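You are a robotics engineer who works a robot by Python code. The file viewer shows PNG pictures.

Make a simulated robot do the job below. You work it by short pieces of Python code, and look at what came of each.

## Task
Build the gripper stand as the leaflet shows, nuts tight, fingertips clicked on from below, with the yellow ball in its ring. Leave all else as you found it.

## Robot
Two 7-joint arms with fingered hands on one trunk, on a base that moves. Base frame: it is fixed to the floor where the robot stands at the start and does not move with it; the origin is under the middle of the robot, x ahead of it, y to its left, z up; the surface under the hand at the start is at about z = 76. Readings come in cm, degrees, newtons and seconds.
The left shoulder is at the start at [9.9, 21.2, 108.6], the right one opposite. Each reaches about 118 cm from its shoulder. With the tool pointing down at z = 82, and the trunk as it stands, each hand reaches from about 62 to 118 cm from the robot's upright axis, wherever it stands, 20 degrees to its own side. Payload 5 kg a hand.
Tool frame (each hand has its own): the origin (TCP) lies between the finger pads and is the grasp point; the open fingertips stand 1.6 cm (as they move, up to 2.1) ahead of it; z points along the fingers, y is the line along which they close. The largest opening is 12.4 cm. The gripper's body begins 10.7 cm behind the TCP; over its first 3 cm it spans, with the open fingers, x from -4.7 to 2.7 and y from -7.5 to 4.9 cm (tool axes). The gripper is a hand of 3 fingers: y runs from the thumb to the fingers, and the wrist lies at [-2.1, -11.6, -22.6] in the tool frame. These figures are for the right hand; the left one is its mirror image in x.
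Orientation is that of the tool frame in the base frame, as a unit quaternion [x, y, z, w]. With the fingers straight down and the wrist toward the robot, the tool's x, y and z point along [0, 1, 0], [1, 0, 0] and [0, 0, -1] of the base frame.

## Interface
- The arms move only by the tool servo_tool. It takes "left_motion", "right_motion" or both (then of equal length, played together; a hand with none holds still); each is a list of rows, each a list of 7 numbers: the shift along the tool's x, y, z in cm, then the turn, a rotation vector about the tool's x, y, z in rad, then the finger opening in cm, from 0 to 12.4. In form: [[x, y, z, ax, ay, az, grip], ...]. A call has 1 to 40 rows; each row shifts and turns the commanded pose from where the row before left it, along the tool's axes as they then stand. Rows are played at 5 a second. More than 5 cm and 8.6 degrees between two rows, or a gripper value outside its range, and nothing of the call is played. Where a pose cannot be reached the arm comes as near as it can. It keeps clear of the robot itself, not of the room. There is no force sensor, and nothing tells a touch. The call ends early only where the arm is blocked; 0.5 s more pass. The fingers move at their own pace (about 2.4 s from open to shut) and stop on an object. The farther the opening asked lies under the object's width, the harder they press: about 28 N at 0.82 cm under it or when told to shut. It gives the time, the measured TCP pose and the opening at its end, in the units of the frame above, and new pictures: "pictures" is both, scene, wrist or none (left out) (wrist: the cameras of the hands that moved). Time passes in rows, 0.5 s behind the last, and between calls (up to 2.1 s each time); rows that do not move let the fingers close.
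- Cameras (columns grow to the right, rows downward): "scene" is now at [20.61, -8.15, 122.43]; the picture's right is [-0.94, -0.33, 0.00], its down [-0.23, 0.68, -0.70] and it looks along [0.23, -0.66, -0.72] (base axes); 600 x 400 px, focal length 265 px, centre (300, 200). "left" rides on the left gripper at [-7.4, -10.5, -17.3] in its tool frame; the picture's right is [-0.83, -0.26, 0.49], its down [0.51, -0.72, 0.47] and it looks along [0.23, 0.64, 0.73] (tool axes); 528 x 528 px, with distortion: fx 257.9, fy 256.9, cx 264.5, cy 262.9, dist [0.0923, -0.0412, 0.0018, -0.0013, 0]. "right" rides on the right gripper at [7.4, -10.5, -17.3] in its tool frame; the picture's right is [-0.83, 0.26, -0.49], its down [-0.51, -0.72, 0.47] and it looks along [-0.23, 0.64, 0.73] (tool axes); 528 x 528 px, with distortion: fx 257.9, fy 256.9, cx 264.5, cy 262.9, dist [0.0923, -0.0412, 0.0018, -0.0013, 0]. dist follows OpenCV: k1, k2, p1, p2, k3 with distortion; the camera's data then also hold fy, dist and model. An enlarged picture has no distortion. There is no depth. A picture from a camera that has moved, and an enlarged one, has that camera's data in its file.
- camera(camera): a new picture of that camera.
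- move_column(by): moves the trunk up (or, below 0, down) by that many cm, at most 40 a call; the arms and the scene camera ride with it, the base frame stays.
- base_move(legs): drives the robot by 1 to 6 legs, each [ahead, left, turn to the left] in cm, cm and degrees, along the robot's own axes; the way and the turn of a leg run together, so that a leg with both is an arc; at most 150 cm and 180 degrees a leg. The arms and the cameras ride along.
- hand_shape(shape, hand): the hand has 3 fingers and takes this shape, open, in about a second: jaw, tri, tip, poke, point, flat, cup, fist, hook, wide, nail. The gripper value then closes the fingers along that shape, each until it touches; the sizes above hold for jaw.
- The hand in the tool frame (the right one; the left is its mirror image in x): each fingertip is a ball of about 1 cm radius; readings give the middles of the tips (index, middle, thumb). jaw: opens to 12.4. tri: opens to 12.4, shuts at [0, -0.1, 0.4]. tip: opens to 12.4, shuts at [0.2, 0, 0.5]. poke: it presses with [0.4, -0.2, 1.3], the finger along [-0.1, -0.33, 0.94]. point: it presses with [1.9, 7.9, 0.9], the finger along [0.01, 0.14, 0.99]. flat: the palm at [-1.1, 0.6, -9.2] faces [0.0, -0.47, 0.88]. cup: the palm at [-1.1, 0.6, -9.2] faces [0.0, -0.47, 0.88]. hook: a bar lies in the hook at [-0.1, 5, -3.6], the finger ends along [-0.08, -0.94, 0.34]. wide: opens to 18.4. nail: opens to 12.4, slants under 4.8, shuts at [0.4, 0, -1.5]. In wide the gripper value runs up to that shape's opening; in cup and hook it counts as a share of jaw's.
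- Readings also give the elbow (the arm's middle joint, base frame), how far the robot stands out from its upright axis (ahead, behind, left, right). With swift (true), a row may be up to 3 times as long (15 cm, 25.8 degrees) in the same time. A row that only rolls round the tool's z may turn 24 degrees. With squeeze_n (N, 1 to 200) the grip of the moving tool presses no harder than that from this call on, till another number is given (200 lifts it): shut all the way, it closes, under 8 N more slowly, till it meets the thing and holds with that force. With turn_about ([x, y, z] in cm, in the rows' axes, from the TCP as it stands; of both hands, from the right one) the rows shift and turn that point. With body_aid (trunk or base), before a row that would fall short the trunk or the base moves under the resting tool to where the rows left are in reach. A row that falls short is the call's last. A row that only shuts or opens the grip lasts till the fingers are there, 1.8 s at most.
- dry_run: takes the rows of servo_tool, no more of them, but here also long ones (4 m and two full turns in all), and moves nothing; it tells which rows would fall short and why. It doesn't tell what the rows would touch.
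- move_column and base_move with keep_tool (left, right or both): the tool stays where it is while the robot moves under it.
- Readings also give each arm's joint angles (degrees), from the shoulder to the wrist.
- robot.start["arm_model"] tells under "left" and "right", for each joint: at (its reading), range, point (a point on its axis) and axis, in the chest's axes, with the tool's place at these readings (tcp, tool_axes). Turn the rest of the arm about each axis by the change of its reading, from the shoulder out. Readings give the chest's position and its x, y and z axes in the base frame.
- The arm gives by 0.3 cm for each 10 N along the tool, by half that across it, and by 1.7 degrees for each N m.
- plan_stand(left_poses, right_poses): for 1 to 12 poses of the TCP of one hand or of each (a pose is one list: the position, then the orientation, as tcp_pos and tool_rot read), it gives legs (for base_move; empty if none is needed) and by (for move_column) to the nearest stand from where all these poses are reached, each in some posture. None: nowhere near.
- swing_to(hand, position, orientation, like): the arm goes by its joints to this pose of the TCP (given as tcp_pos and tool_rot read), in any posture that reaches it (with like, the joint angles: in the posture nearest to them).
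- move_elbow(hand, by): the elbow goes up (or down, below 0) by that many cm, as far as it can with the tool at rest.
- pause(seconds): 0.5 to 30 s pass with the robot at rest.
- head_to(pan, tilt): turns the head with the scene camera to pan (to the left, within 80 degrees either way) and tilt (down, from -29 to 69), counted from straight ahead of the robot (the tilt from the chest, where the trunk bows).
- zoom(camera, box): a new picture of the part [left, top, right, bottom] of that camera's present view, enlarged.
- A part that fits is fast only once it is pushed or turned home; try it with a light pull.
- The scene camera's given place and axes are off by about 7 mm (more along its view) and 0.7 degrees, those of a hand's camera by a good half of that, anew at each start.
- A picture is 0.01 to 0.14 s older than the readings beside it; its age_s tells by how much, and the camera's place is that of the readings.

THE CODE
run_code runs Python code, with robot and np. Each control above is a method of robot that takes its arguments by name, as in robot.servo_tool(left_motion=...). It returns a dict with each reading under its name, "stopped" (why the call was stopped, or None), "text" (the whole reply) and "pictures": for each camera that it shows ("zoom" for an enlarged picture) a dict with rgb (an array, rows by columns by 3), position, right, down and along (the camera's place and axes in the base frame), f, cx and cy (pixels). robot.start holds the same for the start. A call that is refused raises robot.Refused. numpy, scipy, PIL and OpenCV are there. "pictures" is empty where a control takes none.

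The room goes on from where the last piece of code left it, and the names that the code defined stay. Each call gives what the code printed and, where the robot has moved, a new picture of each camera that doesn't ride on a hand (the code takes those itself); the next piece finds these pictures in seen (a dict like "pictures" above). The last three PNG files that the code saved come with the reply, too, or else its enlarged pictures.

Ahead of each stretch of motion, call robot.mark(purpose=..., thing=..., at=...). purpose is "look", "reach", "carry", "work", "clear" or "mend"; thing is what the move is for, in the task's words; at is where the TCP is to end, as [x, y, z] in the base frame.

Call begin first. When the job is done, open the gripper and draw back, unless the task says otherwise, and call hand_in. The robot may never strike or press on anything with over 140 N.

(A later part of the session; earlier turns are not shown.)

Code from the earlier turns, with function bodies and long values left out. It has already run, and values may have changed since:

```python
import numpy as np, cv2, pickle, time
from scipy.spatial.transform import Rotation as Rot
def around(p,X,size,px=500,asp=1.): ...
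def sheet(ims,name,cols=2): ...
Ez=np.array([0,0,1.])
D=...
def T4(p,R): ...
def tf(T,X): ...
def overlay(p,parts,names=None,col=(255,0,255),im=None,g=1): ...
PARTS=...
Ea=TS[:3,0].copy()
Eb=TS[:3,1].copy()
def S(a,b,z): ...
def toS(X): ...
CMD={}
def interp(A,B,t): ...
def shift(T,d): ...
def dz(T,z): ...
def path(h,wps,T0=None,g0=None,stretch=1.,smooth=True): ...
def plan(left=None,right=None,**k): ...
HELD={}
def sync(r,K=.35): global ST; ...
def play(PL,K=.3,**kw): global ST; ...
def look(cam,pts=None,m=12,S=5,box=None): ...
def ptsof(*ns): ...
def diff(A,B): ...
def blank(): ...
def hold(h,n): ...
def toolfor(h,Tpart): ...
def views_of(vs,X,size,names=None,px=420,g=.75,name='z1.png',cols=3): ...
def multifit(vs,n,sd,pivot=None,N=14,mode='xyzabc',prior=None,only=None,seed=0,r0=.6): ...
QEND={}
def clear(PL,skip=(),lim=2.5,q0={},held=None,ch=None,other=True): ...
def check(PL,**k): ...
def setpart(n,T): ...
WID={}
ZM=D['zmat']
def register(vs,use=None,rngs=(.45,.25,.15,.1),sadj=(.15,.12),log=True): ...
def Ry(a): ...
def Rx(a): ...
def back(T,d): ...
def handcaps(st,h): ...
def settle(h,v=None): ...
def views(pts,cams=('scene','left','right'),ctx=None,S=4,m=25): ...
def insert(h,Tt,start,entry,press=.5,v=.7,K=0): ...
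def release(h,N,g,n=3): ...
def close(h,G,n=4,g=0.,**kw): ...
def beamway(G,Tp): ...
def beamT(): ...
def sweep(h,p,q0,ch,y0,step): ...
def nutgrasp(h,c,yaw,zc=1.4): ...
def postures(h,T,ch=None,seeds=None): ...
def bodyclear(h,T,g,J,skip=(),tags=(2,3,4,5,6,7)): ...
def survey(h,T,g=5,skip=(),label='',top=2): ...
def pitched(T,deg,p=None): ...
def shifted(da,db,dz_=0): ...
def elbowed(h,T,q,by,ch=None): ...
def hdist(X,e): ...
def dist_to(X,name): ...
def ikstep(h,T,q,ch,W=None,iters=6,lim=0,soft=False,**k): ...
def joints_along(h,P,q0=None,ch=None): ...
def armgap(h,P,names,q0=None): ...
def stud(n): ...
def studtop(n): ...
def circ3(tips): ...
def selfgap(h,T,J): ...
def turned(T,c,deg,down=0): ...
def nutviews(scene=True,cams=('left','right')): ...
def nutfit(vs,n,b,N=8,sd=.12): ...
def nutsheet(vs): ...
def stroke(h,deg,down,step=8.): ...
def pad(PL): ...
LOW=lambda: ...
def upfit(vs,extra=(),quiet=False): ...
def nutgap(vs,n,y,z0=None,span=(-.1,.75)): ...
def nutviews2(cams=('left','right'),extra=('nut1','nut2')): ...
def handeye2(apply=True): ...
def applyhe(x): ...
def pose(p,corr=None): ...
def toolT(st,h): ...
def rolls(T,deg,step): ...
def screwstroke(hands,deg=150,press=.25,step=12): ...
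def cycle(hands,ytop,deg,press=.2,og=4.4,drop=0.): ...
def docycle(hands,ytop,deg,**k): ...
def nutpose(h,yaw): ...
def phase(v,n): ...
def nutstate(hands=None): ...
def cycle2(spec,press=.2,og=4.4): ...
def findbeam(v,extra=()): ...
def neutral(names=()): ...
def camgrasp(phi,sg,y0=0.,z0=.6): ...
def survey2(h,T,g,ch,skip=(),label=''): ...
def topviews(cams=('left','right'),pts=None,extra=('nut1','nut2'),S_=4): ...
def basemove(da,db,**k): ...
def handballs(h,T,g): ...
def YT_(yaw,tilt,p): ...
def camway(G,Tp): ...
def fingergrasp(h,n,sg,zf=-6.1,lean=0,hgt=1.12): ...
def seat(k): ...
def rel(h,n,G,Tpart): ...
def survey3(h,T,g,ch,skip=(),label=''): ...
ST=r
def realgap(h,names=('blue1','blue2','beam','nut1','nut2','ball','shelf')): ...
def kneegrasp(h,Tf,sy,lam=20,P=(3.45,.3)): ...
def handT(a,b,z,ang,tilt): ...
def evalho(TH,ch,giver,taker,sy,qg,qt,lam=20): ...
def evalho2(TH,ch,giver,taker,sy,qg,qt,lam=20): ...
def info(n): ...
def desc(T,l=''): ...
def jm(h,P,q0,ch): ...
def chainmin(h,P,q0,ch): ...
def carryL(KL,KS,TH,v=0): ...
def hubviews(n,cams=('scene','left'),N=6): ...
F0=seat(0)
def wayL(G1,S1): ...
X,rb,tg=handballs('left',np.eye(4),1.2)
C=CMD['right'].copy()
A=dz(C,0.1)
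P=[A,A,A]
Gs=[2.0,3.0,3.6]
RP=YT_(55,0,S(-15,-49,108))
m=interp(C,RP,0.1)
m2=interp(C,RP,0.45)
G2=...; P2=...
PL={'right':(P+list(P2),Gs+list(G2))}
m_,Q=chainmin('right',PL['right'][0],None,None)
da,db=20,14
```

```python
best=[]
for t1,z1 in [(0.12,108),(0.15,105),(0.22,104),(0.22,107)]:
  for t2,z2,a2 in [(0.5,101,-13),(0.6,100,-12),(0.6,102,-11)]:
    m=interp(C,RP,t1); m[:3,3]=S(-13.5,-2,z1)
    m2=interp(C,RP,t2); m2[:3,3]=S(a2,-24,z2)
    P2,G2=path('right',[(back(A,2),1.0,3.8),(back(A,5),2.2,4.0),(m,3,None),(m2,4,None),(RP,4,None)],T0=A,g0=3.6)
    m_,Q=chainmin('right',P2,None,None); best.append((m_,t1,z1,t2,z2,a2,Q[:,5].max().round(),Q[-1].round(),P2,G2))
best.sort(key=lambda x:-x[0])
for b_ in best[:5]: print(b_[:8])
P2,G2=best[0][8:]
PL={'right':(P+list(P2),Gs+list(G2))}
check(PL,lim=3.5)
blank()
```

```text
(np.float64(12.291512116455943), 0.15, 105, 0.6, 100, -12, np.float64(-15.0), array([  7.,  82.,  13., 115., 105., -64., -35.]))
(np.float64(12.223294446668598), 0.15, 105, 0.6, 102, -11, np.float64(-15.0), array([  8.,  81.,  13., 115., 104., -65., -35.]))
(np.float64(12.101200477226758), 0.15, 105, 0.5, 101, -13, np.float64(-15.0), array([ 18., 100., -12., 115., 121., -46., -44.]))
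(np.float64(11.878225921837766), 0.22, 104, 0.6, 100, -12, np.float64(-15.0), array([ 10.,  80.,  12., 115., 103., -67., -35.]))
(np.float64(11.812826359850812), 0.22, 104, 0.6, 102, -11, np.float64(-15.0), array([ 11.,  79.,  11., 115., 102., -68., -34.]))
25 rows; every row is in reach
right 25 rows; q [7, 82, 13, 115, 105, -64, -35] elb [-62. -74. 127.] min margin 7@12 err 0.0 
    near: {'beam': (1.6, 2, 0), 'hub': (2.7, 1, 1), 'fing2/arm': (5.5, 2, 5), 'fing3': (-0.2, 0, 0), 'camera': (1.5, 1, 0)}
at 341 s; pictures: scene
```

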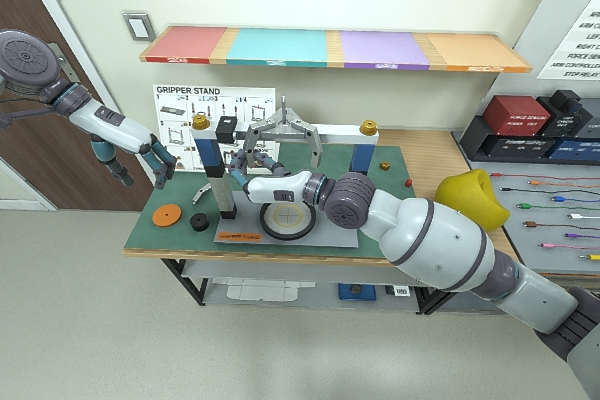

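```python
robot.mark(purpose='clear',thing='third finger on its peg',at=RP[:3,3].tolist())
play(PL)
da,db=19,14
for t in (0.3,0.6,1):
    d=(da*Ea+db*Eb)*t
    clear({'right':([shift(CMD['right'],d)],[4]),'left':([shift(CMD['left'],d)],[4.5])},ch=shifted(da*t,db*t),other=False,lim=6)
v=look('scene',ptsof('hub','fing2','fing3','beam','ring'),S=4); register([v],use=LOW()); upfit([v],extra=('nut1','nut2'))
multifit([v],'fing3',(0.1,0.1,0.1,2,2,1),N=6,prior=(0.1,0.1,0.2,4,4,2))
print('rel to seat',diff(seat(120),PARTS['fing3'][1]))
views_of([v],S(-2,0,112),24,names=['fing3','fing2','hub','beam'],px=900,cols=1)
```

```text
right t 347.4 at [-15.1  -48.94 108.18] off [-0.1   0.06  0.18] [ 0.3  -0.29 -0.11] w 4.13 q [8, 80, 14, 115, 103, -67, -35] elb [-62. -74. 125.]
right 1 rows; q [9, 80, 13, 115, 103, -66, -35] elb [-56. -69. 125.] min margin 29@0 err 0.0 
    near: {}
left 1 rows; q [122, 74, -111, 108, 122, -66, -60] elb [-42.  65. 136.] min margin 36@0 err 0.0 
    near: {}
right 1 rows; q [9, 80, 13, 115, 103, -66, -35] elb [-50. -65. 125.] min margin 29@0 err 0.0 
    near: {}
left 1 rows; q [122, 74, -111, 108, 122, -66, -60] elb [-36.  69. 136.] min margin 36@0 err 0.0 
    near: {}
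right 1 rows; q [9, 80, 13, 115, 103, -66, -35] elb [-43. -60. 125.] min margin 29@0 err 0.0 
    near: {}
left 1 rows; q [122, 74, -111, 108, 122, -66, -60] elb [-29.  75. 136.] min margin 36@0 err 0.0 
    near: {}
fit: {0: (697, 0.015)}
adj [[-0.01, -0.01, 0.06, -0.0, 0.03, 0.01]]
beam moved [-0.04 -0.01  0.03 -0.06 -0.08 -0.07] now [ -0.01  -0.   110.25]
fit: {0: (180, 0.018)}
fing3 scores [np.float64(0.77), np.float64(0.75), np.float64(0.75), np.float64(0.75), np.float64(0.75), np.float64(0.74)] moved [ 0.08 -0.01  0.14 -2.61 -1.86  0.76] sd [0.09 0.02 0.07 0.16 0.37 0.48]
rel to seat [ 0.12 -0.01  0.16 -2.76 -2.69  1.03]
at 347 s; pictures: scene, z1.png
```

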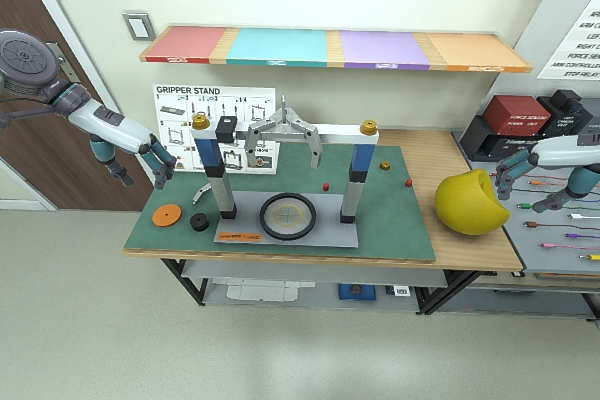

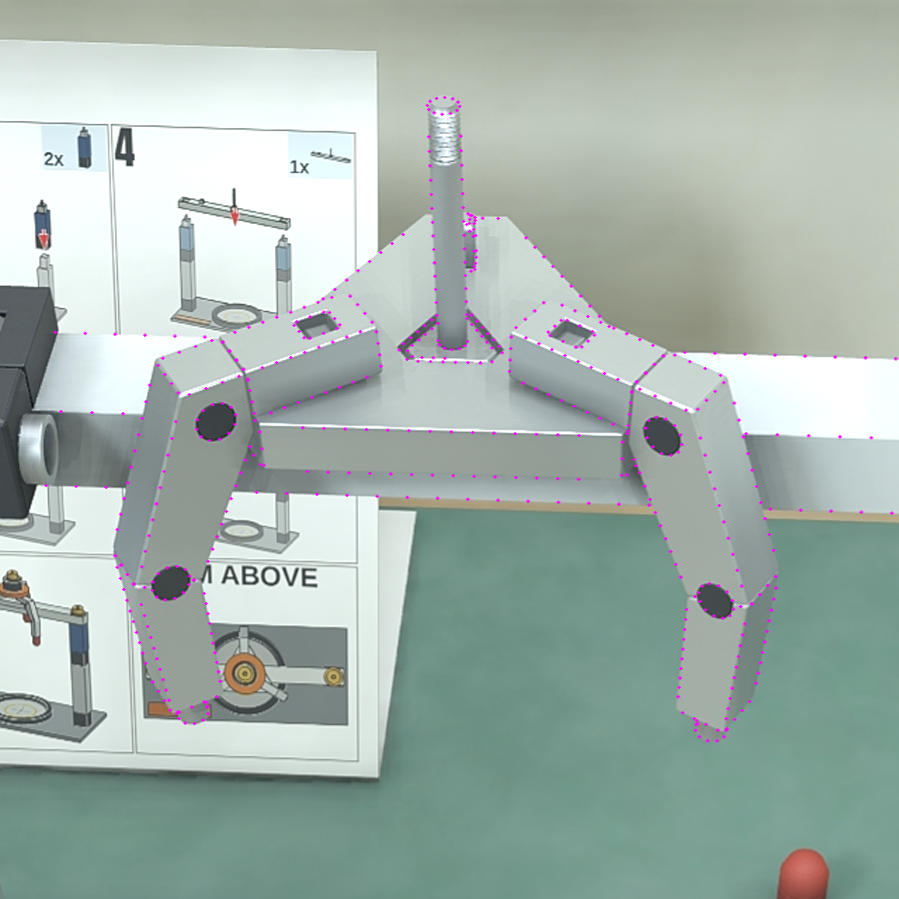

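```python
G1=fingergrasp('left','fing1',-1,zf=-6.6,lean=-7,hgt=1.22)
robot.mark(purpose='reach',thing='first finger',at=G1[:3,3].tolist())
basemove(19,14)
r=robot.head_to(pan=0,tilt=60); sync(r)
PL=plan(left=[(dz(G1,8),3.2,4.5)])
check(PL,lim=4)
play(PL)
vs=views(ptsof('fing1'),cams=('scene','left'),ctx=ptsof('plate','ring'),S=4,m=25)
register(vs,use=LOW())
T0=PARTS['fing1'][1].copy()
multifit(vs,'fing1',(0.2,0.2,0.05,0.5,0.5,2),N=6)
desc(PARTS['fing1'][1])
views_of(vs,tf(PARTS['fing1'][1],np.array([3,0,-3.])),15,names=['fing1'],px=600,cols=2)
```

```text
base None [-48.8   9.    0. ] -0.16601170707760105 [array([  7.82,  44.25, 105.89]), array([  4.64, -34.76, 108.05])]
10 rows; every row is in reach
left 10 rows; q [104, 56, -115, 101, 125, -54, -77] elb [-15.  68. 129.] min margin 32@8 err 0.0 
    near: {}
left t 353.5 at [ 6.78 31.48 86.98] off [-0.14  0.02  0.1 ] [-0.06  0.31 -0.2 ] w 4.57 q [104, 56, -114, 101, 125, -54, -77] elb [-15.  68. 129.]
fit: {0: (659, 0.015), 1: (275, 0.015)}
adj [[0.03, 0.11, 0.02, -0.08, 0.04, -0.02], [0.05, -0.05, -0.02, 0.01, 0.06, -0.11]]
fit: {0: (117, 0.017), 1: (55, 0.012)}
fing1 scores [np.float64(0.67), np.float64(0.67), np.float64(0.66), np.float64(0.66), np.float64(0.66), np.float64(0.33)] moved [ 0.01  0.03 -0.03 -0.1   0.14  0.03] sd [0.05 0.02 0.09 0.74 0.68 0.29]
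 p [12.1 24.7 78.1] x [ 0.22  0.98 -0.  ] y [0. 0. 1.] z [ 0.98 -0.22 -0.  ]
at 353 s; pictures: scene, z1.png
```

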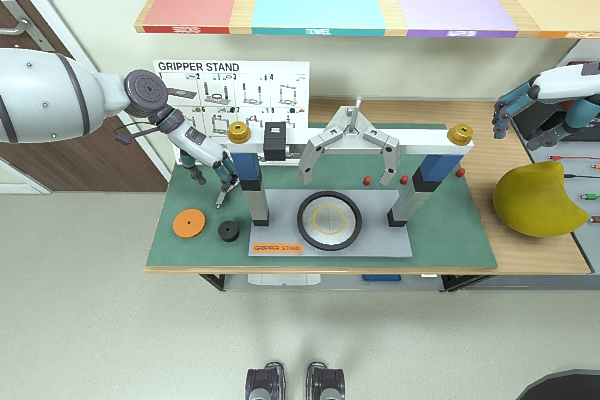

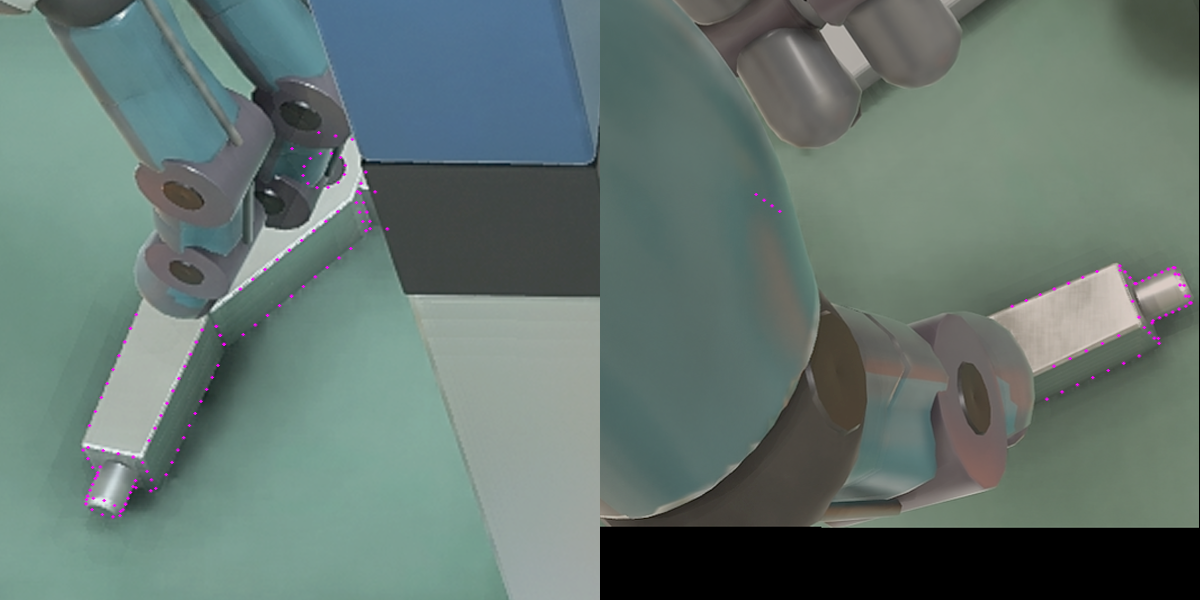

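```python
T=PARTS['fing1'][1]; xd=T[:3,0].copy(); xd[2]=0; xd/=np.linalg.norm(xd)
setpart('fing1',T4(np.r_[T[:2,3],ZM+D['f_t']/2],np.stack([xd,Ez,np.cross(xd,Ez)],1)))
G1=fingergrasp('left','fing1',-1,zf=-6.6,lean=-7,hgt=1.22); desc(G1)
PL=plan(left=[(dz(G1,3),2.5,4.2),(dz(G1,0.8),1.2,4.0),(G1,0.6,3.8)])
clear(PL)
play(PL)
close('left',G1,n=4)
hold('left','fing1'); WID['left']=1.4
robot.mark(purpose='carry',thing='first finger to the back peg on the hub',at=toolfor('left',dz(seat(0),2.1))[:3,3].tolist())
play(plan(left=[(dz(G1,1.2),0.8,None),(dz(G1,5),1.8,None)]))
vs=views(ptsof('fing1'),cams=('scene','left'),ctx=ptsof('plate','ring'),S=4,m=25)
register(vs,use=LOW())
multifit(vs,'fing1',(0.3,0.3,0.3,4,4,4),N=12)
hold('left','fing1'); print(HELD)
views_of(vs,tf(PARTS['fing1'][1],np.array([3,0,-3.])),15,names=['fing1'],px=600,cols=2)
```

```text
p [ 6.9 31.5 78.9] x [ 0.97 -0.22 -0.12] y [-0.22 -0.98  0.  ] z [-0.12  0.03 -0.99]
left 8 rows; q [96, 52, -115, 95, 125, -50, -82] elb [-13.  66. 125.] min margin 32@6 err 0.0 
    near: {'fing1': (0.9, 5, 0), 'table': (-0.1, 7, 0)}
left t 355.2 at [ 6.94 31.56 78.95] off [0.02 0.08 0.07] [-0.05 -0.27 -0.11] w 3.95 q [97, 53, -114, 95, 125, -50, -82] elb [-14.  66. 125.]
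left t 357.5 at [ 6.91 31.51 79.05] off [-0.01  0.02  0.17] [-0.05 -0.27 -0.11] w 1.13 q [96, 53, -114, 95, 125, -50, -82] elb [-14.  66. 125.]
[[-1.09, 1.05, 0.51], [1.52, 1.36, 0.4], [-0.05, -1.94, 0.23]]
left t 359.1 at [ 6.82 31.7  83.95] off [-0.1   0.21  0.07] [ 0.07 -0.27 -0.11] w 1.08 q [101, 55, -114, 99, 125, -53, -78] elb [-15.  67. 128.]
fit: {0: (560, 0.013), 1: (250, 0.014)}
adj [[-0.01, 0.08, 0.02, -0.06, 0.01, -0.0], [0.05, 0.03, -0.07, 0.05, 0.12, -0.05]]
fit: {0: (73, 0.022), 1: (43, 0.009)}
fing1 scores [np.float64(0.54), np.float64(0.45), np.float64(0.36), np.float64(0.36), np.float64(0.33), np.float64(0.32)] moved [-0.29  0.27 -0.28  1.72  0.56 -2.26] sd [0.06 0.03 0.12 1.21 1.19 0.34]
{'left': ('fing1', array([[ 0.04, -0.11,  0.99,  6.29],
       [-1.  ,  0.03,  0.04,  5.24],
       [-0.03, -0.99, -0.11,  0.34],
       [ 0.  ,  0.  ,  0.  ,  1.  ]]))}
at 359 s; pictures: scene, z1.png
```

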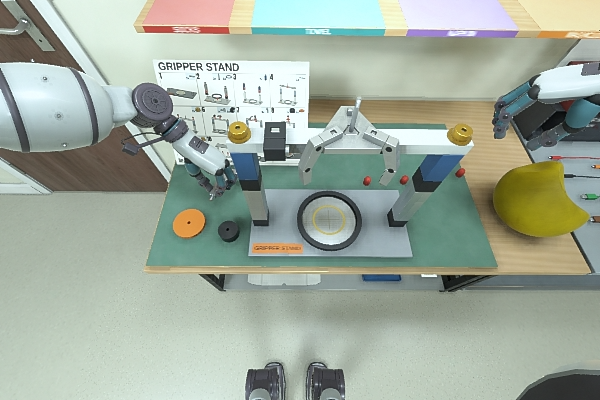

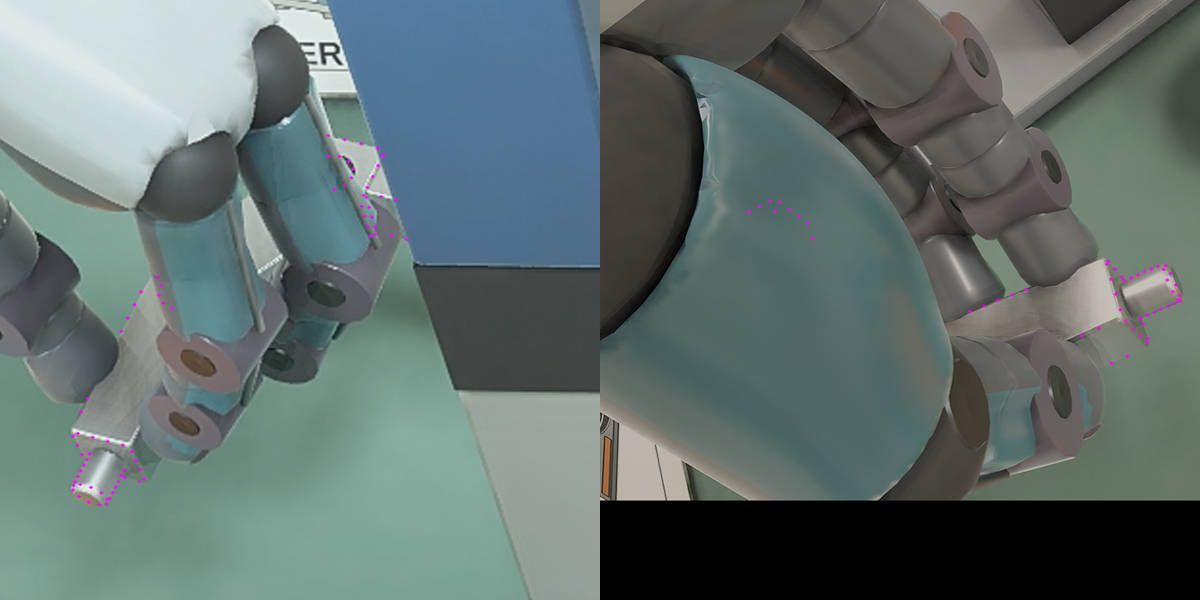

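```python
F0=seat(0); S1=toolfor('left',F0); C=CMD['left'].copy(); desc(S1)
b=interp(C,S1,0.4); b[:3,3]=S(12.5,27,96)
c=interp(C,S1,0.85); c[:3,3]=S(13,12,106.5)
WL=[(b,3,None),(c,3,None),(shift(dz(S1,2.0),2.0*Ea+3*Eb),2.5,None),(dz(S1,2.0),1.3,None)]
PL=plan(left=WL)
check(PL,lim=4)
m_,Q=chainmin('left',PL['left'][0],None,None); print(m_,Q[:,5].round(),Q[:,6].round())
print(selfgap('left',S1,joints_along('left',PL['left'][0])[-1][3]))
v=look('right',box=[0,0,528,528],S=1)
sheet([v],'z1.png',cols=1)
```

```text
p [  8.7   0.9 107.6] x [ 0.04 -0.1   0.99] y [-1.    0.02  0.04] z [-0.03 -0.99 -0.1 ]
22 rows; every row is in reach
left 22 rows; q [68, 32, -55, 93, 142, -82, -163] elb [-11.  53. 107.] min margin 8@15 err 0.0 
    near: {'shelf/arm': (1.6, 16, 5), 'shelf': (2.8, 16, 3), 'hub/held': (0.7, 21, 9), 'beam': (1.7, 21, 1), 'beam/held': (2.0, 21, 9), 'hub': (0.2, 20, 0), 'camera': (2.2, 21, 2), 'blue2': (2.7, 21, 2), 'blue2/arm': (4.9, 21, 5), 'nut1': (3.9, 19, 2), 'fing3/held': (3.4, 20, 9), 'fing2/held': (3.5, 21, 9)}
7.979136011787432 [-53. -53. -54. -56. -58. -60. -62. -64. -65. -67. -69. -71. -74. -77. -78. -81. -83. -85. -84. -83. -82. -82.] [ -80.  -86.  -94. -101. -109. -116. -123. -130. -136. -142. -148. -152. -157. -161. -164. -164. -164. -164. -164. -164. -163. -163.]
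7.6368339499995885
at 359 s; pictures: scene, z1.png
```

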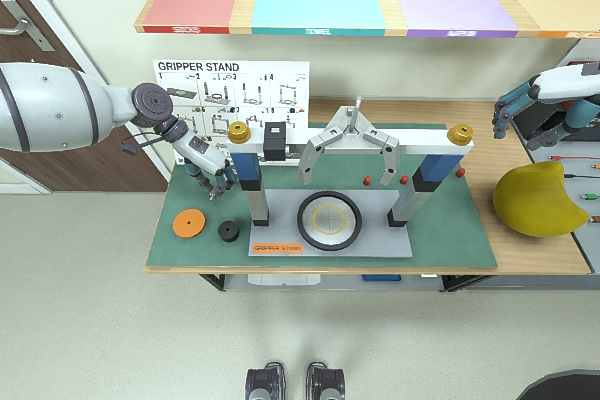

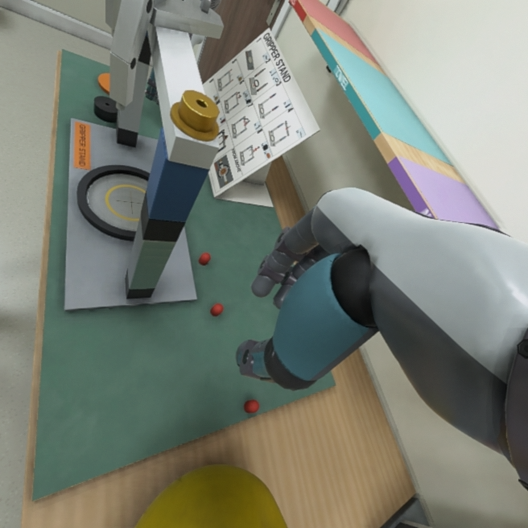

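```python
b=interp(C,S1,0.4); b[:3,3]=S(11.5,27,95)
c=interp(C,S1,0.82); c[:3,3]=S(11.5,12,104.5)
H=shift(dz(S1,1.8),1.8*Ea)
WL=[(b,3,None),(c,3,None),(shift(dz(H,-1.0),3*Eb+0.3*Ea),2.5,None),(H,1.3,None)]
PL=plan(left=WL)
clear(PL,lim=4)
robot.mark(purpose='carry',thing='first finger to the back peg on the hub',at=H[:3,3].tolist())
play(PL)
vs=hubviews('fing1',cams=('scene','left','right'),N=10)
print('rel to seat',diff(seat(0),PARTS['fing1'][1]))
views_of(vs,tf(PARTS['fing1'][1],np.array([2,0,-3.])),15,names=['fing1','hub','beam'],px=560,cols=3)
```

```text
left 21 rows; q [68, 30, -54, 90, 141, -84, -163] elb [-10.  52. 107.] min margin 8@15 err 0.0 
    near: {'blue2': (3.2, 11, 1), 'shelf/arm': (1.5, 17, 5), 'beam': (3.5, 20, 1), 'nut1': (3.6, 14, 2), 'hub/held': (0.3, 18, 9), 'beam/held': (3.1, 17, 9), 'shelf': (2.8, 17, 3), 'hub': (0.9, 20, 0), 'blue2/arm': (6.2, 20, 5)}
left t 363.6 at [ 10.48   0.88 109.49] off [ 0.02 -0.02  0.1 ] [-0.17  0.3   0.28] w 0.99 q [60, 24, -41, 90, 132, -91, -156] elb [-12.  48. 102.]
fit: {0: (540, 0.014), 1: (112, 0.012), 2: (297, 0.015)}
adj [[-0.01, 0.06, 0.01, -0.05, 0.0, -0.01], [0.08, -0.05, 0.09, -0.06, 0.06, 0.01], [-0.04, -0.05, 0.04, 0.08, -0.01, -0.02]]
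beam moved [ 0.04  0.02 -0.05  0.05 -0.05  0.06] now [  0.03   0.01 110.19]
fit: {0: (87, 0.026), 1: (22, 0.022), 2: (67, 0.021)}
fing1 scores [np.float64(0.34), np.float64(0.33), np.float64(0.33), np.float64(0.31), np.float64(0.31), np.float64(0.3)] moved [ 0.06  0.12 -0.05 -1.62 -3.3   0.57] sd [0.02 0.02 0.02 0.4  0.25 0.44]
rel to seat [ 1.84  0.09  1.84 -1.72 -3.17  0.59]
at 364 s; pictures: scene, z1.png
```

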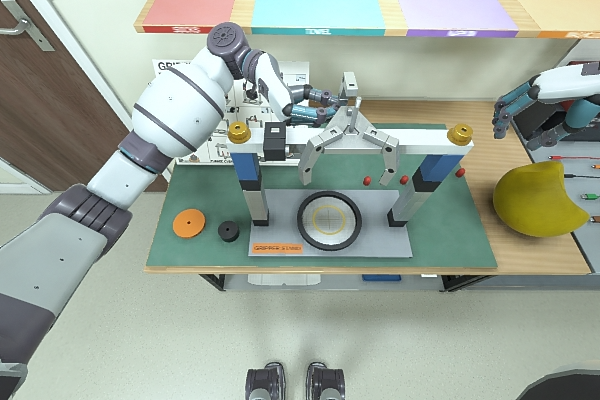

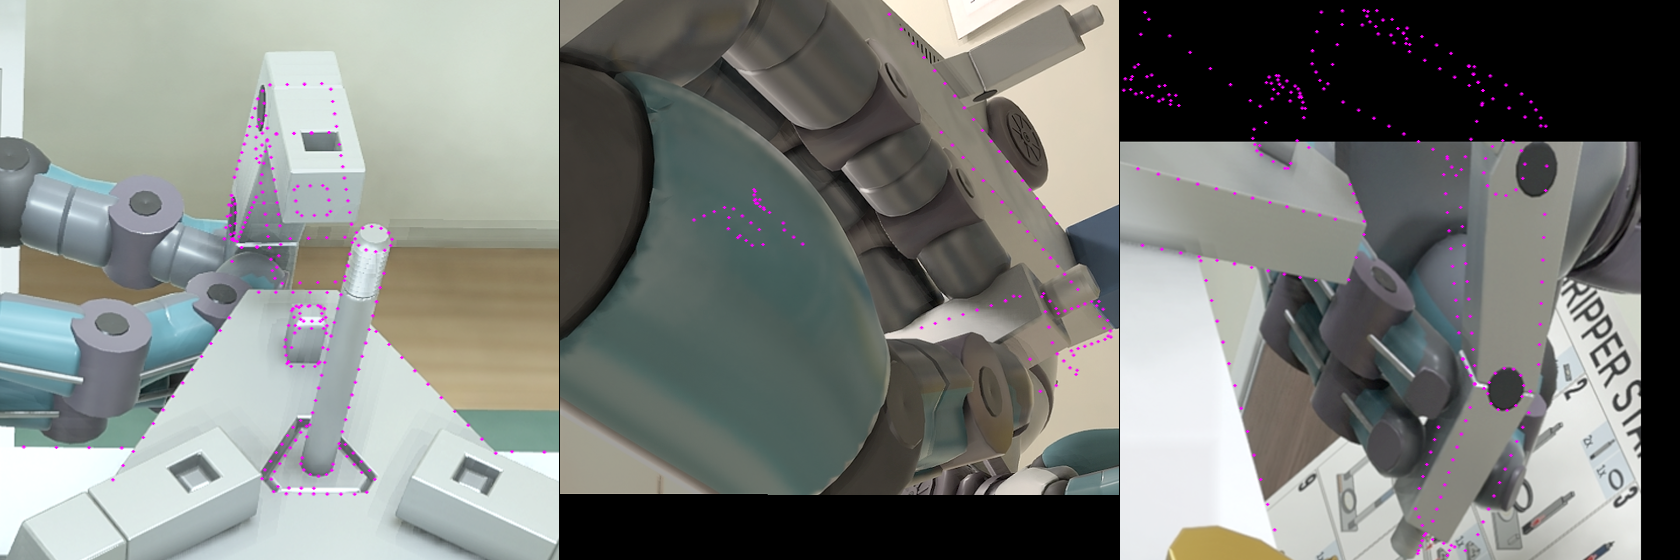

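```python
print(ST['left_fingertips'])
T0=PARTS['fing1'][1].copy()
Tn=dz(shift(seat(0),1.8*Ea),1.8)
pv=tf(Tn,np.array([5.5,0,-5.5]))
Rr=Rot.from_rotvec(np.radians(9)*Eb+np.radians(3)*Ea).as_matrix()
setpart('fing1',T4(pv+Rr@(Tn[:3,3]-pv),Rr@Tn[:3,:3]))
multifit(vs,'fing1',(0.3,0.3,0.3,4,4,4),pivot=pv,N=24)
print('rel to seat',diff(seat(0),PARTS['fing1'][1]))
Tm=toolT(ST,'left'); tips=tf(Tm,np.array(ST['left_fingertips'])); print(tf(np.linalg.inv(PARTS['fing1'][1]),tips).round(2))
views_of(vs,tf(PARTS['fing1'][1],np.array([2,0,-3.])),15,names=['fing1','hub','beam'],px=560,cols=3)
```

```text
[[-0.48, 1.25, 0.62], [1.47, 1.2, 0.43], [-0.06, -1.87, 0.3]]
fit: {0: (139, 0.02), 1: (46, 0.008), 2: (111, 0.016)}
fing1 scores [np.float64(0.74), np.float64(0.74), np.float64(0.74), np.float64(0.73), np.float64(0.42), np.float64(0.37)] moved [-0.19  0.32  0.2  -3.58 -2.31  0.93] sd [0.02 0.02 0.02 0.24 0.18 0.36]
rel to seat [ 2.54  0.01  2.78 -0.64  6.7   0.7 ]
[[ 3.86  0.31 -7.34]
 [ 3.77  0.28 -5.38]
 [ 6.95  0.47 -6.67]]
at 364 s; pictures: z1.png
```

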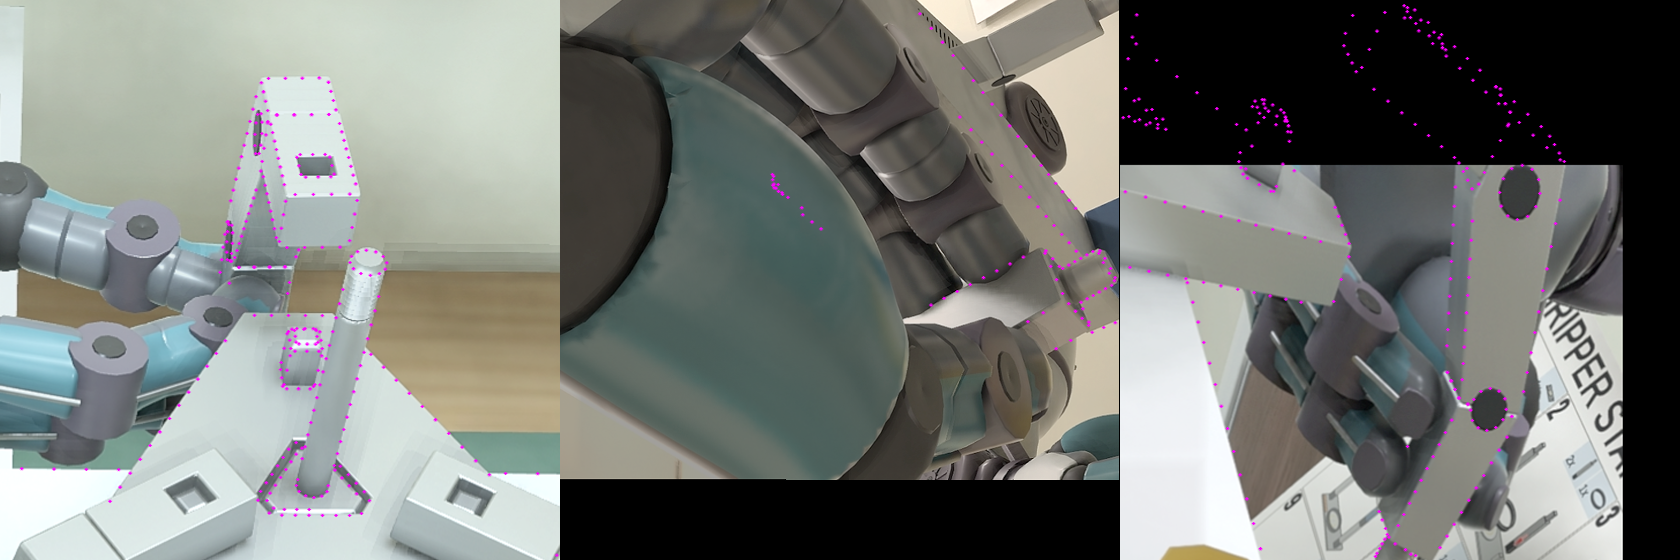

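```python
hold('left','fing1'); WID['left']=1.1
F0=seat(0); S1=toolfor('left',F0); desc(S1); desc(CMD['left'])
PL=plan(left=[(shift(dz(S1,2.0),0.8*Ea),1.0,None,3.5),(dz(S1,1.7),0.6,None)])
clear(PL,lim=3)
play(PL)
vs=hubviews('fing1',cams=('scene','left','right'),N=10)
print('rel to seat',diff(seat(0),PARTS['fing1'][1]),ST['left_fingertips'])
views_of(vs,tf(PARTS['fing1'][1],np.array([2,0,-3.])),15,names=['fing1','hub','beam'],px=560,cols=3)
```

```text
p [  8.8   0.9 107.2] x [-0.07 -0.11  0.99] y [-1.    0.03 -0.07] z [-0.03 -0.99 -0.12]
 p [ 10.5   0.9 109.4] x [ 0.04 -0.1   0.99] y [-1.    0.02  0.05] z [-0.03 -0.99 -0.1 ]
left 6 rows; q [60, 26, -41, 94, 128, -90, -159] elb [-13.  49. 102.] min margin 13@4 err 0.0 
    near: {'hub': (0.6, 1, 0), 'hub/held': (0.4, 5, 9), 'blue2/arm': (4.2, 5, 5), 'shelf/arm': (1.8, 0, 5), 'beam': (1.7, 5, 1), 'beam/held': (2.0, 5, 9), 'camera': (2.4, 5, 2), 'blue2': (2.7, 5, 2)}
left t 364.9 at [  8.79   0.94 108.89] off [0.03 0.03 0.  ] [-0.03  0.06 -0.12] w 0.98 q [60, 25, -41, 94, 128, -91, -159] elb [-13.  49. 102.]
fit: {0: (538, 0.013), 1: (158, 0.01), 2: (298, 0.015)}
adj [[-0.01, 0.06, 0.01, -0.04, 0.01, -0.0], [0.03, 0.01, 0.08, -0.01, 0.04, 0.03], [-0.03, -0.05, 0.05, 0.07, -0.01, -0.01]]
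beam moved [-0.01  0.    0.01 -0.   -0.03 -0.01] now [  0.02   0.01 110.2 ]
fit: {0: (110, 0.024), 1: (43, 0.03), 2: (103, 0.016)}
fing1 scores [np.float64(0.74), np.float64(0.74), np.float64(0.74), np.float64(0.74), np.float64(0.74), np.float64(0.73)] moved [-0.27 -0.09 -0.24  0.37 -2.25  0.23] sd [0.02 0.02 0.02 0.31 0.19 0.36]
rel to seat [-0.25 -0.08  1.45  0.36 -2.21  0.2 ] [[-0.48, 1.25, 0.62], [1.52, 1.16, 0.52], [0.19, -1.81, 0.26]]
at 365 s; pictures: scene, z1.png
```

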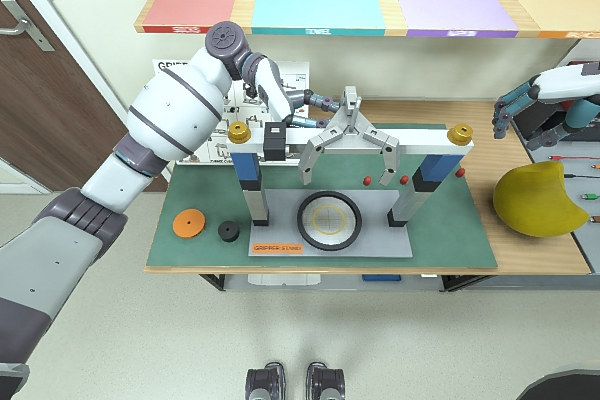

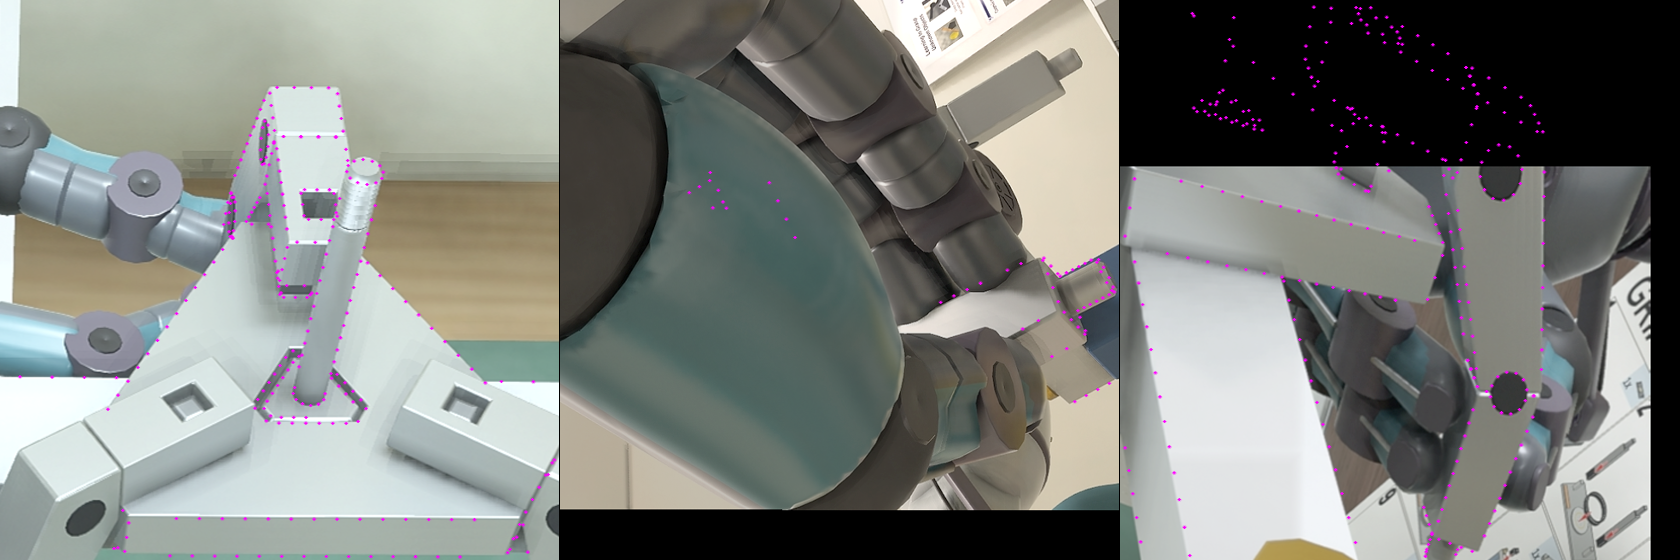

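```python
F0=seat(0)
PL=insert('left',F0,1.45,1.3,press=0.1)
print([np.round(diff(F0,T@HELD['left'][1]),2).tolist() for T in PL['left'][0]])
clear(PL,skip=('fing1',))
robot.mark(purpose='work',thing='first finger onto its peg',at=toolfor('left',F0)[:3,3].tolist())
play(PL,K=0)
vs=hubviews('fing1',cams=('scene','left','right'),N=10)
print('rel to seat',diff(seat(0),PARTS['fing1'][1]),ST['left_fingertips'])
views_of(vs,tf(PARTS['fing1'][1],np.array([2,0,-3.])),15,names=['fing1','hub','beam'],px=560,cols=3)
```

```text
[[-0.23, -0.07, 1.45, 0.32, -1.96, 0.18], [-0.14, -0.04, 1.45, 0.2, -1.22, 0.11], [-0.05, -0.01, 1.4, 0.07, -0.43, 0.04], [-0.0, 0.0, 1.21, 0.01, -0.06, 0.01], [0.0, 0.0, 0.92, 0.0, -0.0, -0.0], [0.0, 0.0, 0.59, 0.0, -0.0, -0.0], [0.0, 0.0, 0.25, 0.0, -0.0, -0.0], [-0.0, -0.0, -0.01, 0.0, -0.0, -0.0], [-0.0, -0.0, -0.1, 0.0, -0.0, -0.0]]
left 9 rows; q [58, 25, -41, 92, 129, -91, -160] elb [-13.  48. 101.] min margin 12@8 err 0.0 
    near: {'beam': (1.7, 0, 1), 'beam/held': (1.0, 6, 9), 'hub': (1.1, 0, 0), 'hub/held': (-0.1, 8, 9), 'camera': (2.4, 0, 2), 'blue2/arm': (4.2, 8, 5), 'shelf/arm': (3.4, 6, 5), 'grey1/arm': (5.2, 8, 5)}
left t 367.2 at [  8.96   0.85 107.07] off [ 0.19 -0.08 -0.06] [0.25 0.19 0.2 ] w 0.83 q [59, 25, -42, 92, 129, -91, -160] elb [-13.  48. 101.]
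fit: {0: (536, 0.013), 1: (165, 0.01), 2: (297, 0.015)}
adj [[-0.02, 0.07, 0.02, -0.05, 0.0, -0.01], [0.06, -0.04, 0.0, 0.03, 0.01, 0.07], [-0.04, -0.06, 0.05, 0.07, -0.01, -0.02]]
beam moved [-0.02 -0.    0.   -0.   -0.03  0.  ] now [  0.01   0.01 110.2 ]
fit: {0: (98, 0.029), 1: (39, 0.031), 2: (128, 0.016)}
fing1 scores [np.float64(0.75), np.float64(0.75), np.float64(0.75), np.float64(0.74), np.float64(0.74), np.float64(0.74)] moved [-0.04  0.02  0.24 -2.17 -0.87  0.99] sd [0.02 0.02 0.01 0.3  0.18 0.36]
rel to seat [-0.03  0.02  0.13 -2.17 -0.83  0.99] [[-1.31, 1.11, 0.5], [1.52, 1.16, 0.52], [0.48, -1.96, 0.28]]
at 367 s; pictures: scene, z1.png
```

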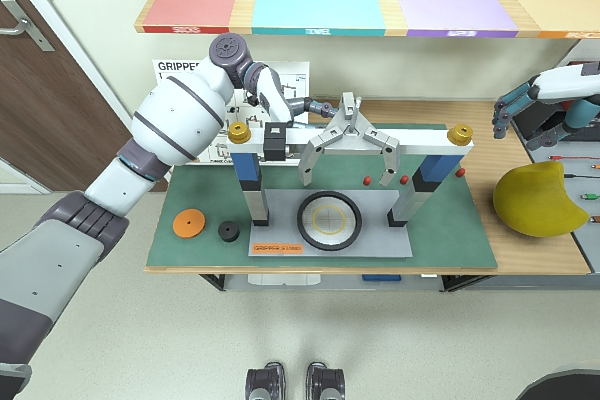

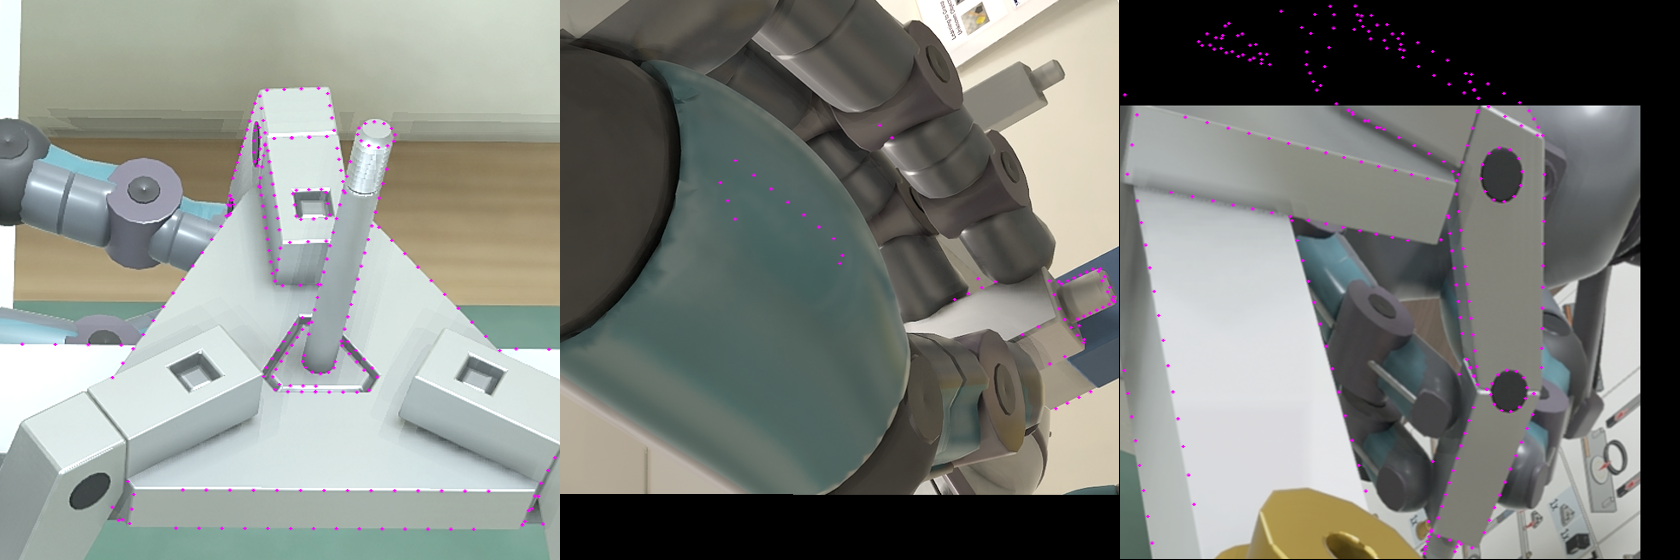

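```python
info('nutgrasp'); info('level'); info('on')
C=CMD['left'].copy(); HELD.pop('left',None); WID['left']=1.1
print(PARTS['orange'][1].round(2), toS(PARTS['orange'][1][:3,3]), toS(PARTS['spacer'][1][:3,3]))
def roundgrasp(h,c,yaw,zc,xo=0.3,tilt=0):
    R=YT_(yaw,0,c)[:3,:3]@Rx(tilt); sg=1 if h=='left' else -1
    p=np.r_[c[:2],zc]-R@np.array([sg*xo,-0.12,0.42])
    return T4(p,R)
GO=roundgrasp('left',PARTS['orange'][1][:3,3],-65,ZM+0.98,tilt=-1.0); desc(GO)
print(tf(GO,np.array([[-0.85,5.3,0.45],[1.6,5.3,0.5],[0,-5.5,0.25]]))[:,2]-ZM)
A=shift(C,0.2*Ea)
P=[A,A,A]; Gs=[1.8,2.6,3.0]
w1=shift(back(A,3),0.3*Ea-0.5*Ez)
w2=interp(C,GO,0.2); w2[:3,3]=S(11.5,13,103.5)
w3=interp(C,GO,0.62); w3[:3,3]=S(9,29,96)
P2,G2=path('left',[(w1,1.3,3.0),(w2,3,3.0),(w3,3.5,6.5),(dz(GO,8),3,10.8)],T0=A,g0=3.0)
PL={'left':(P+list(P2),Gs+list(G2))}
check(PL,lim=3.5)
q=QEND['left']
for yaw in (-50,-65,-80,-90):
    T=YT_(yaw,0,S(0,0,122.5)); survey3('left',T,8.8,None,label=str(yaw))
    survey3('left',T,8.8,shifted(-8,-5),label=str(yaw)+' back')
blank()
```

```text
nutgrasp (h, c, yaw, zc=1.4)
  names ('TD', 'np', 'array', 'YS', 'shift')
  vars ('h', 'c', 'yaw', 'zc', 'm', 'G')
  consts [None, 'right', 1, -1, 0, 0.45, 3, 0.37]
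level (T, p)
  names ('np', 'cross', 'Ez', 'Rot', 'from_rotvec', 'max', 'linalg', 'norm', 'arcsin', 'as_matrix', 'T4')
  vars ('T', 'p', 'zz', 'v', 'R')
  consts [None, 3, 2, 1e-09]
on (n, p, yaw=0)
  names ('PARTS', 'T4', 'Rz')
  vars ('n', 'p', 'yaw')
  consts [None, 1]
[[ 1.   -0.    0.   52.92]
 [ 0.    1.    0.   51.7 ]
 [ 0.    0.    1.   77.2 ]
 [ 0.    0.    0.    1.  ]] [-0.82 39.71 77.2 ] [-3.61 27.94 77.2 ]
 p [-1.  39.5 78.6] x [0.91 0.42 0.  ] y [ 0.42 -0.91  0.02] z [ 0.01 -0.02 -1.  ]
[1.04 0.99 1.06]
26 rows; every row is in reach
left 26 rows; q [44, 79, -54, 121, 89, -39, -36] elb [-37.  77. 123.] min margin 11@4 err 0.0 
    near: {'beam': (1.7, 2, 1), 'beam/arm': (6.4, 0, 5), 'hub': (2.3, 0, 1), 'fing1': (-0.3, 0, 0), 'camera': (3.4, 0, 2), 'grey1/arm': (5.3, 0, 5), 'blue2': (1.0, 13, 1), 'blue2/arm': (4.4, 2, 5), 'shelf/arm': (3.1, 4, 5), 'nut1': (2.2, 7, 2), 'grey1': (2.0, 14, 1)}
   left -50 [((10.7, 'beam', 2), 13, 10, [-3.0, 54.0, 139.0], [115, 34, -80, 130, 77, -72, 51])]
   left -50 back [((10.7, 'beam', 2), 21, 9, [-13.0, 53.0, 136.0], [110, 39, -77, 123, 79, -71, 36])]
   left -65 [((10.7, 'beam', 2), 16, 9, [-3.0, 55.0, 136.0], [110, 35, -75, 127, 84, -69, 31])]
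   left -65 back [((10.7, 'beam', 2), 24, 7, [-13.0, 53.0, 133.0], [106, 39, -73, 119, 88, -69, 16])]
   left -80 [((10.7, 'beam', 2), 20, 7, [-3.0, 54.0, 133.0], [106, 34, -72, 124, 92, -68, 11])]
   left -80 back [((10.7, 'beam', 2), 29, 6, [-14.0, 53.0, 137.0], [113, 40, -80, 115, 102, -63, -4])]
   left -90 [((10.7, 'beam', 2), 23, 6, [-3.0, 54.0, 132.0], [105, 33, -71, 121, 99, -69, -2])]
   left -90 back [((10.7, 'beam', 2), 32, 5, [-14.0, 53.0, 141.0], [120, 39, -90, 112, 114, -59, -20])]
at 367 s; pictures: scene
```

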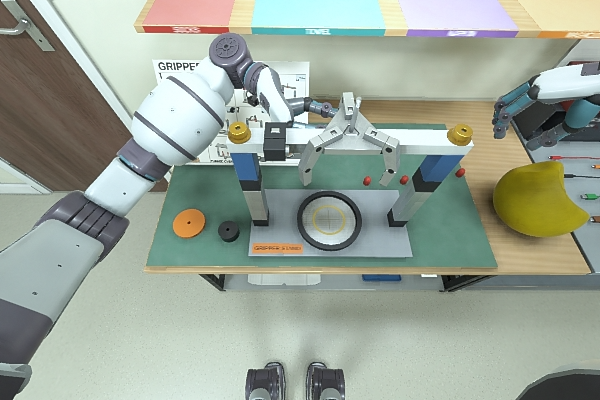

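```python
GO=roundgrasp('left',PARTS['orange'][1][:3,3],-75,ZM+0.98,tilt=-1.0)
w2=interp(C,GO,0.15); w2[:3,3]=S(12.3,13,102.5)
w3=interp(C,GO,0.5); w3[:3,3]=S(12,29,94)
P2,G2=path('left',[(w1,1.3,3.0),(w2,3,3.0),(w3,3.5,4.0),(dz(GO,8),3,10.8)],T0=A,g0=3.0)
PL={'left':(P+list(P2),Gs+list(G2))}
clear(PL,lim=3.5)
robot.mark(purpose='clear',thing='first finger on its peg',at=w2[:3,3].tolist())
k=3+7
play({'left':(PL['left'][0][:3],PL['left'][1][:3])},K=0) if False else None
print([toS(T[:3,3]).round(0).tolist() for T in PL['left'][0]][::3])
blank()
```

```text
left 26 rows; q [44, 77, -52, 119, 97, -46, -50] elb [-37.  76. 122.] min margin 11@4 err 0.0 
    near: {'beam': (1.7, 2, 1), 'beam/arm': (6.4, 0, 5), 'hub': (2.3, 0, 1), 'fing1': (-0.3, 0, 0), 'camera': (3.4, 0, 2), 'grey1/arm': (5.3, 0, 5), 'blue2': (2.8, 6, 2), 'blue2/arm': (4.4, 2, 5), 'shelf/arm': (3.0, 5, 5), 'nut1': (2.9, 6, 2)}
[[9.0, 1.0, 107.0], [9.0, 1.0, 107.0], [10.0, 6.0, 106.0], [12.0, 13.0, 102.0], [12.0, 21.0, 98.0], [12.0, 28.0, 94.0], [8.0, 32.0, 92.0], [3.0, 36.0, 89.0], [-1.0, 39.0, 87.0]]
at 367 s; pictures: none, as the robot has not moved
```

```python
robot.mark(purpose='reach',thing='orange disc, after letting go of the first finger',at=GO[:3,3].tolist())
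play(PL)
vs=views(ptsof('orange','spacer'),cams=('scene','left'),ctx=ptsof('plate','ring'),S=4,m=25)
register(vs,use=LOW())
for n in ('orange','spacer'):
    multifit(vs,n,(0.2,0.2,0.0,0,0,0),N=5,mode='xy')
v=look('scene',ptsof('hub','fing1','fing2','fing3','beam','ring'),S=4); vr=look('right',ptsof('hub','fing1','beam','ring'),S=4); register([v,vr],use=LOW()); upfit([v,vr],extra=('nut1','nut2'))
for n,k in (('fing1',0),('fing3',120),('fing2',240)):
    multifit([v,vr],n,(0.1,0.1,0.1,2,2,1),N=6)
    print(n,'rel to seat',diff(seat(k),PARTS[n][1]))
ims=[overlay(around(vs[0],PARTS['orange'][1][:3,3],12,px=560),PARTS,['orange']),overlay(around(vs[1],PARTS['orange'][1][:3,3],12,px=560),PARTS,['orange']),overlay(around(v,S(0,0,113),20,px=560),PARTS,['fing1','fing2','fing3'])]
sheet(ims,'z1.png',cols=3)
```

```text
left t 373.8 at [-0.89 39.46 86.53] off [ 0.19 -0.06 -0.06] [ 0.22 -0.05  0.35] w 10.79 q [44, 77, -51, 119, 96, -46, -49] elb [-36.  76. 122.]
fit: {0: (584, 0.012), 1: (433, 0.012)}
adj [[-0.01, 0.07, 0.03, -0.06, 0.01, 0.0], [0.01, 0.02, -0.02, 0.01, -0.01, 0.1]]
fit: {0: (72, 0.003), 1: (61, 0.004)}
orange scores [np.float64(0.95), np.float64(0.95), np.float64(0.95), np.float64(0.95), np.float64(0.95)] moved [ 0. -0.  0.  0.  0.  0.] sd [0.01 0.01]
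fit: {0: (73, 0.006), 1: (71, 0.006)}
spacer scores [np.float64(0.78), np.float64(0.78), np.float64(0.78), np.float64(0.78), np.float64(0.78)] moved [0.01 0.01 0.   0.   0.   0.  ] sd [0.01 0.01]
fit: {0: (539, 0.014), 1: (237, 0.013)}
adj [[-0.04, 0.06, 0.03, -0.04, -0.01, -0.01], [-0.04, -0.08, 0.1, 0.06, 0.0, -0.01]]
beam moved [-0.01 -0.    0.02  0.01 -0.01 -0.  ] now [ -0.     0.01 110.22]
fit: {0: (88, 0.012), 1: (130, 0.013)}
fing1 scores [np.float64(0.74), np.float64(0.74), np.float64(0.74), np.float64(0.74), np.float64(0.74), np.float64(0.35)] moved [ 0.   -0.02  0.04  2.52  3.94 -2.32] sd [0.02 0.02 0.01 0.36 0.2  0.4 ]
fing1 rel to seat [-0.02  0.01  0.15  0.36  3.14 -1.27]
fit: {0: (178, 0.015), 1: (16, 0.013)}
fing3 scores [np.float64(0.75), np.float64(0.75), np.float64(0.75), np.float64(0.75), np.float64(0.73), np.float64(0.72)] moved [-0.11 -0.    0.01 -0.34  0.32 -0.76] sd [0.05 0.02 0.05 0.22 0.25 0.43]
fing3 rel to seat [ 0.   -0.01  0.2  -3.16 -2.23  0.24]
fit: {0: (188, 0.013), 1: (102, 0.022)}
fing2 scores [np.float64(0.71), np.float64(0.71), np.float64(0.71), np.float64(0.71), np.float64(0.71), np.float64(0.71)] moved [ 0.03  0.01 -0.08  0.    0.72  0.33] sd [0.02 0.02 0.02 0.19 0.15 0.37]
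fing2 rel to seat [-0.    0.06  0.15  3.48 -1.72  0.15]
at 374 s; pictures: scene, z1.png
```

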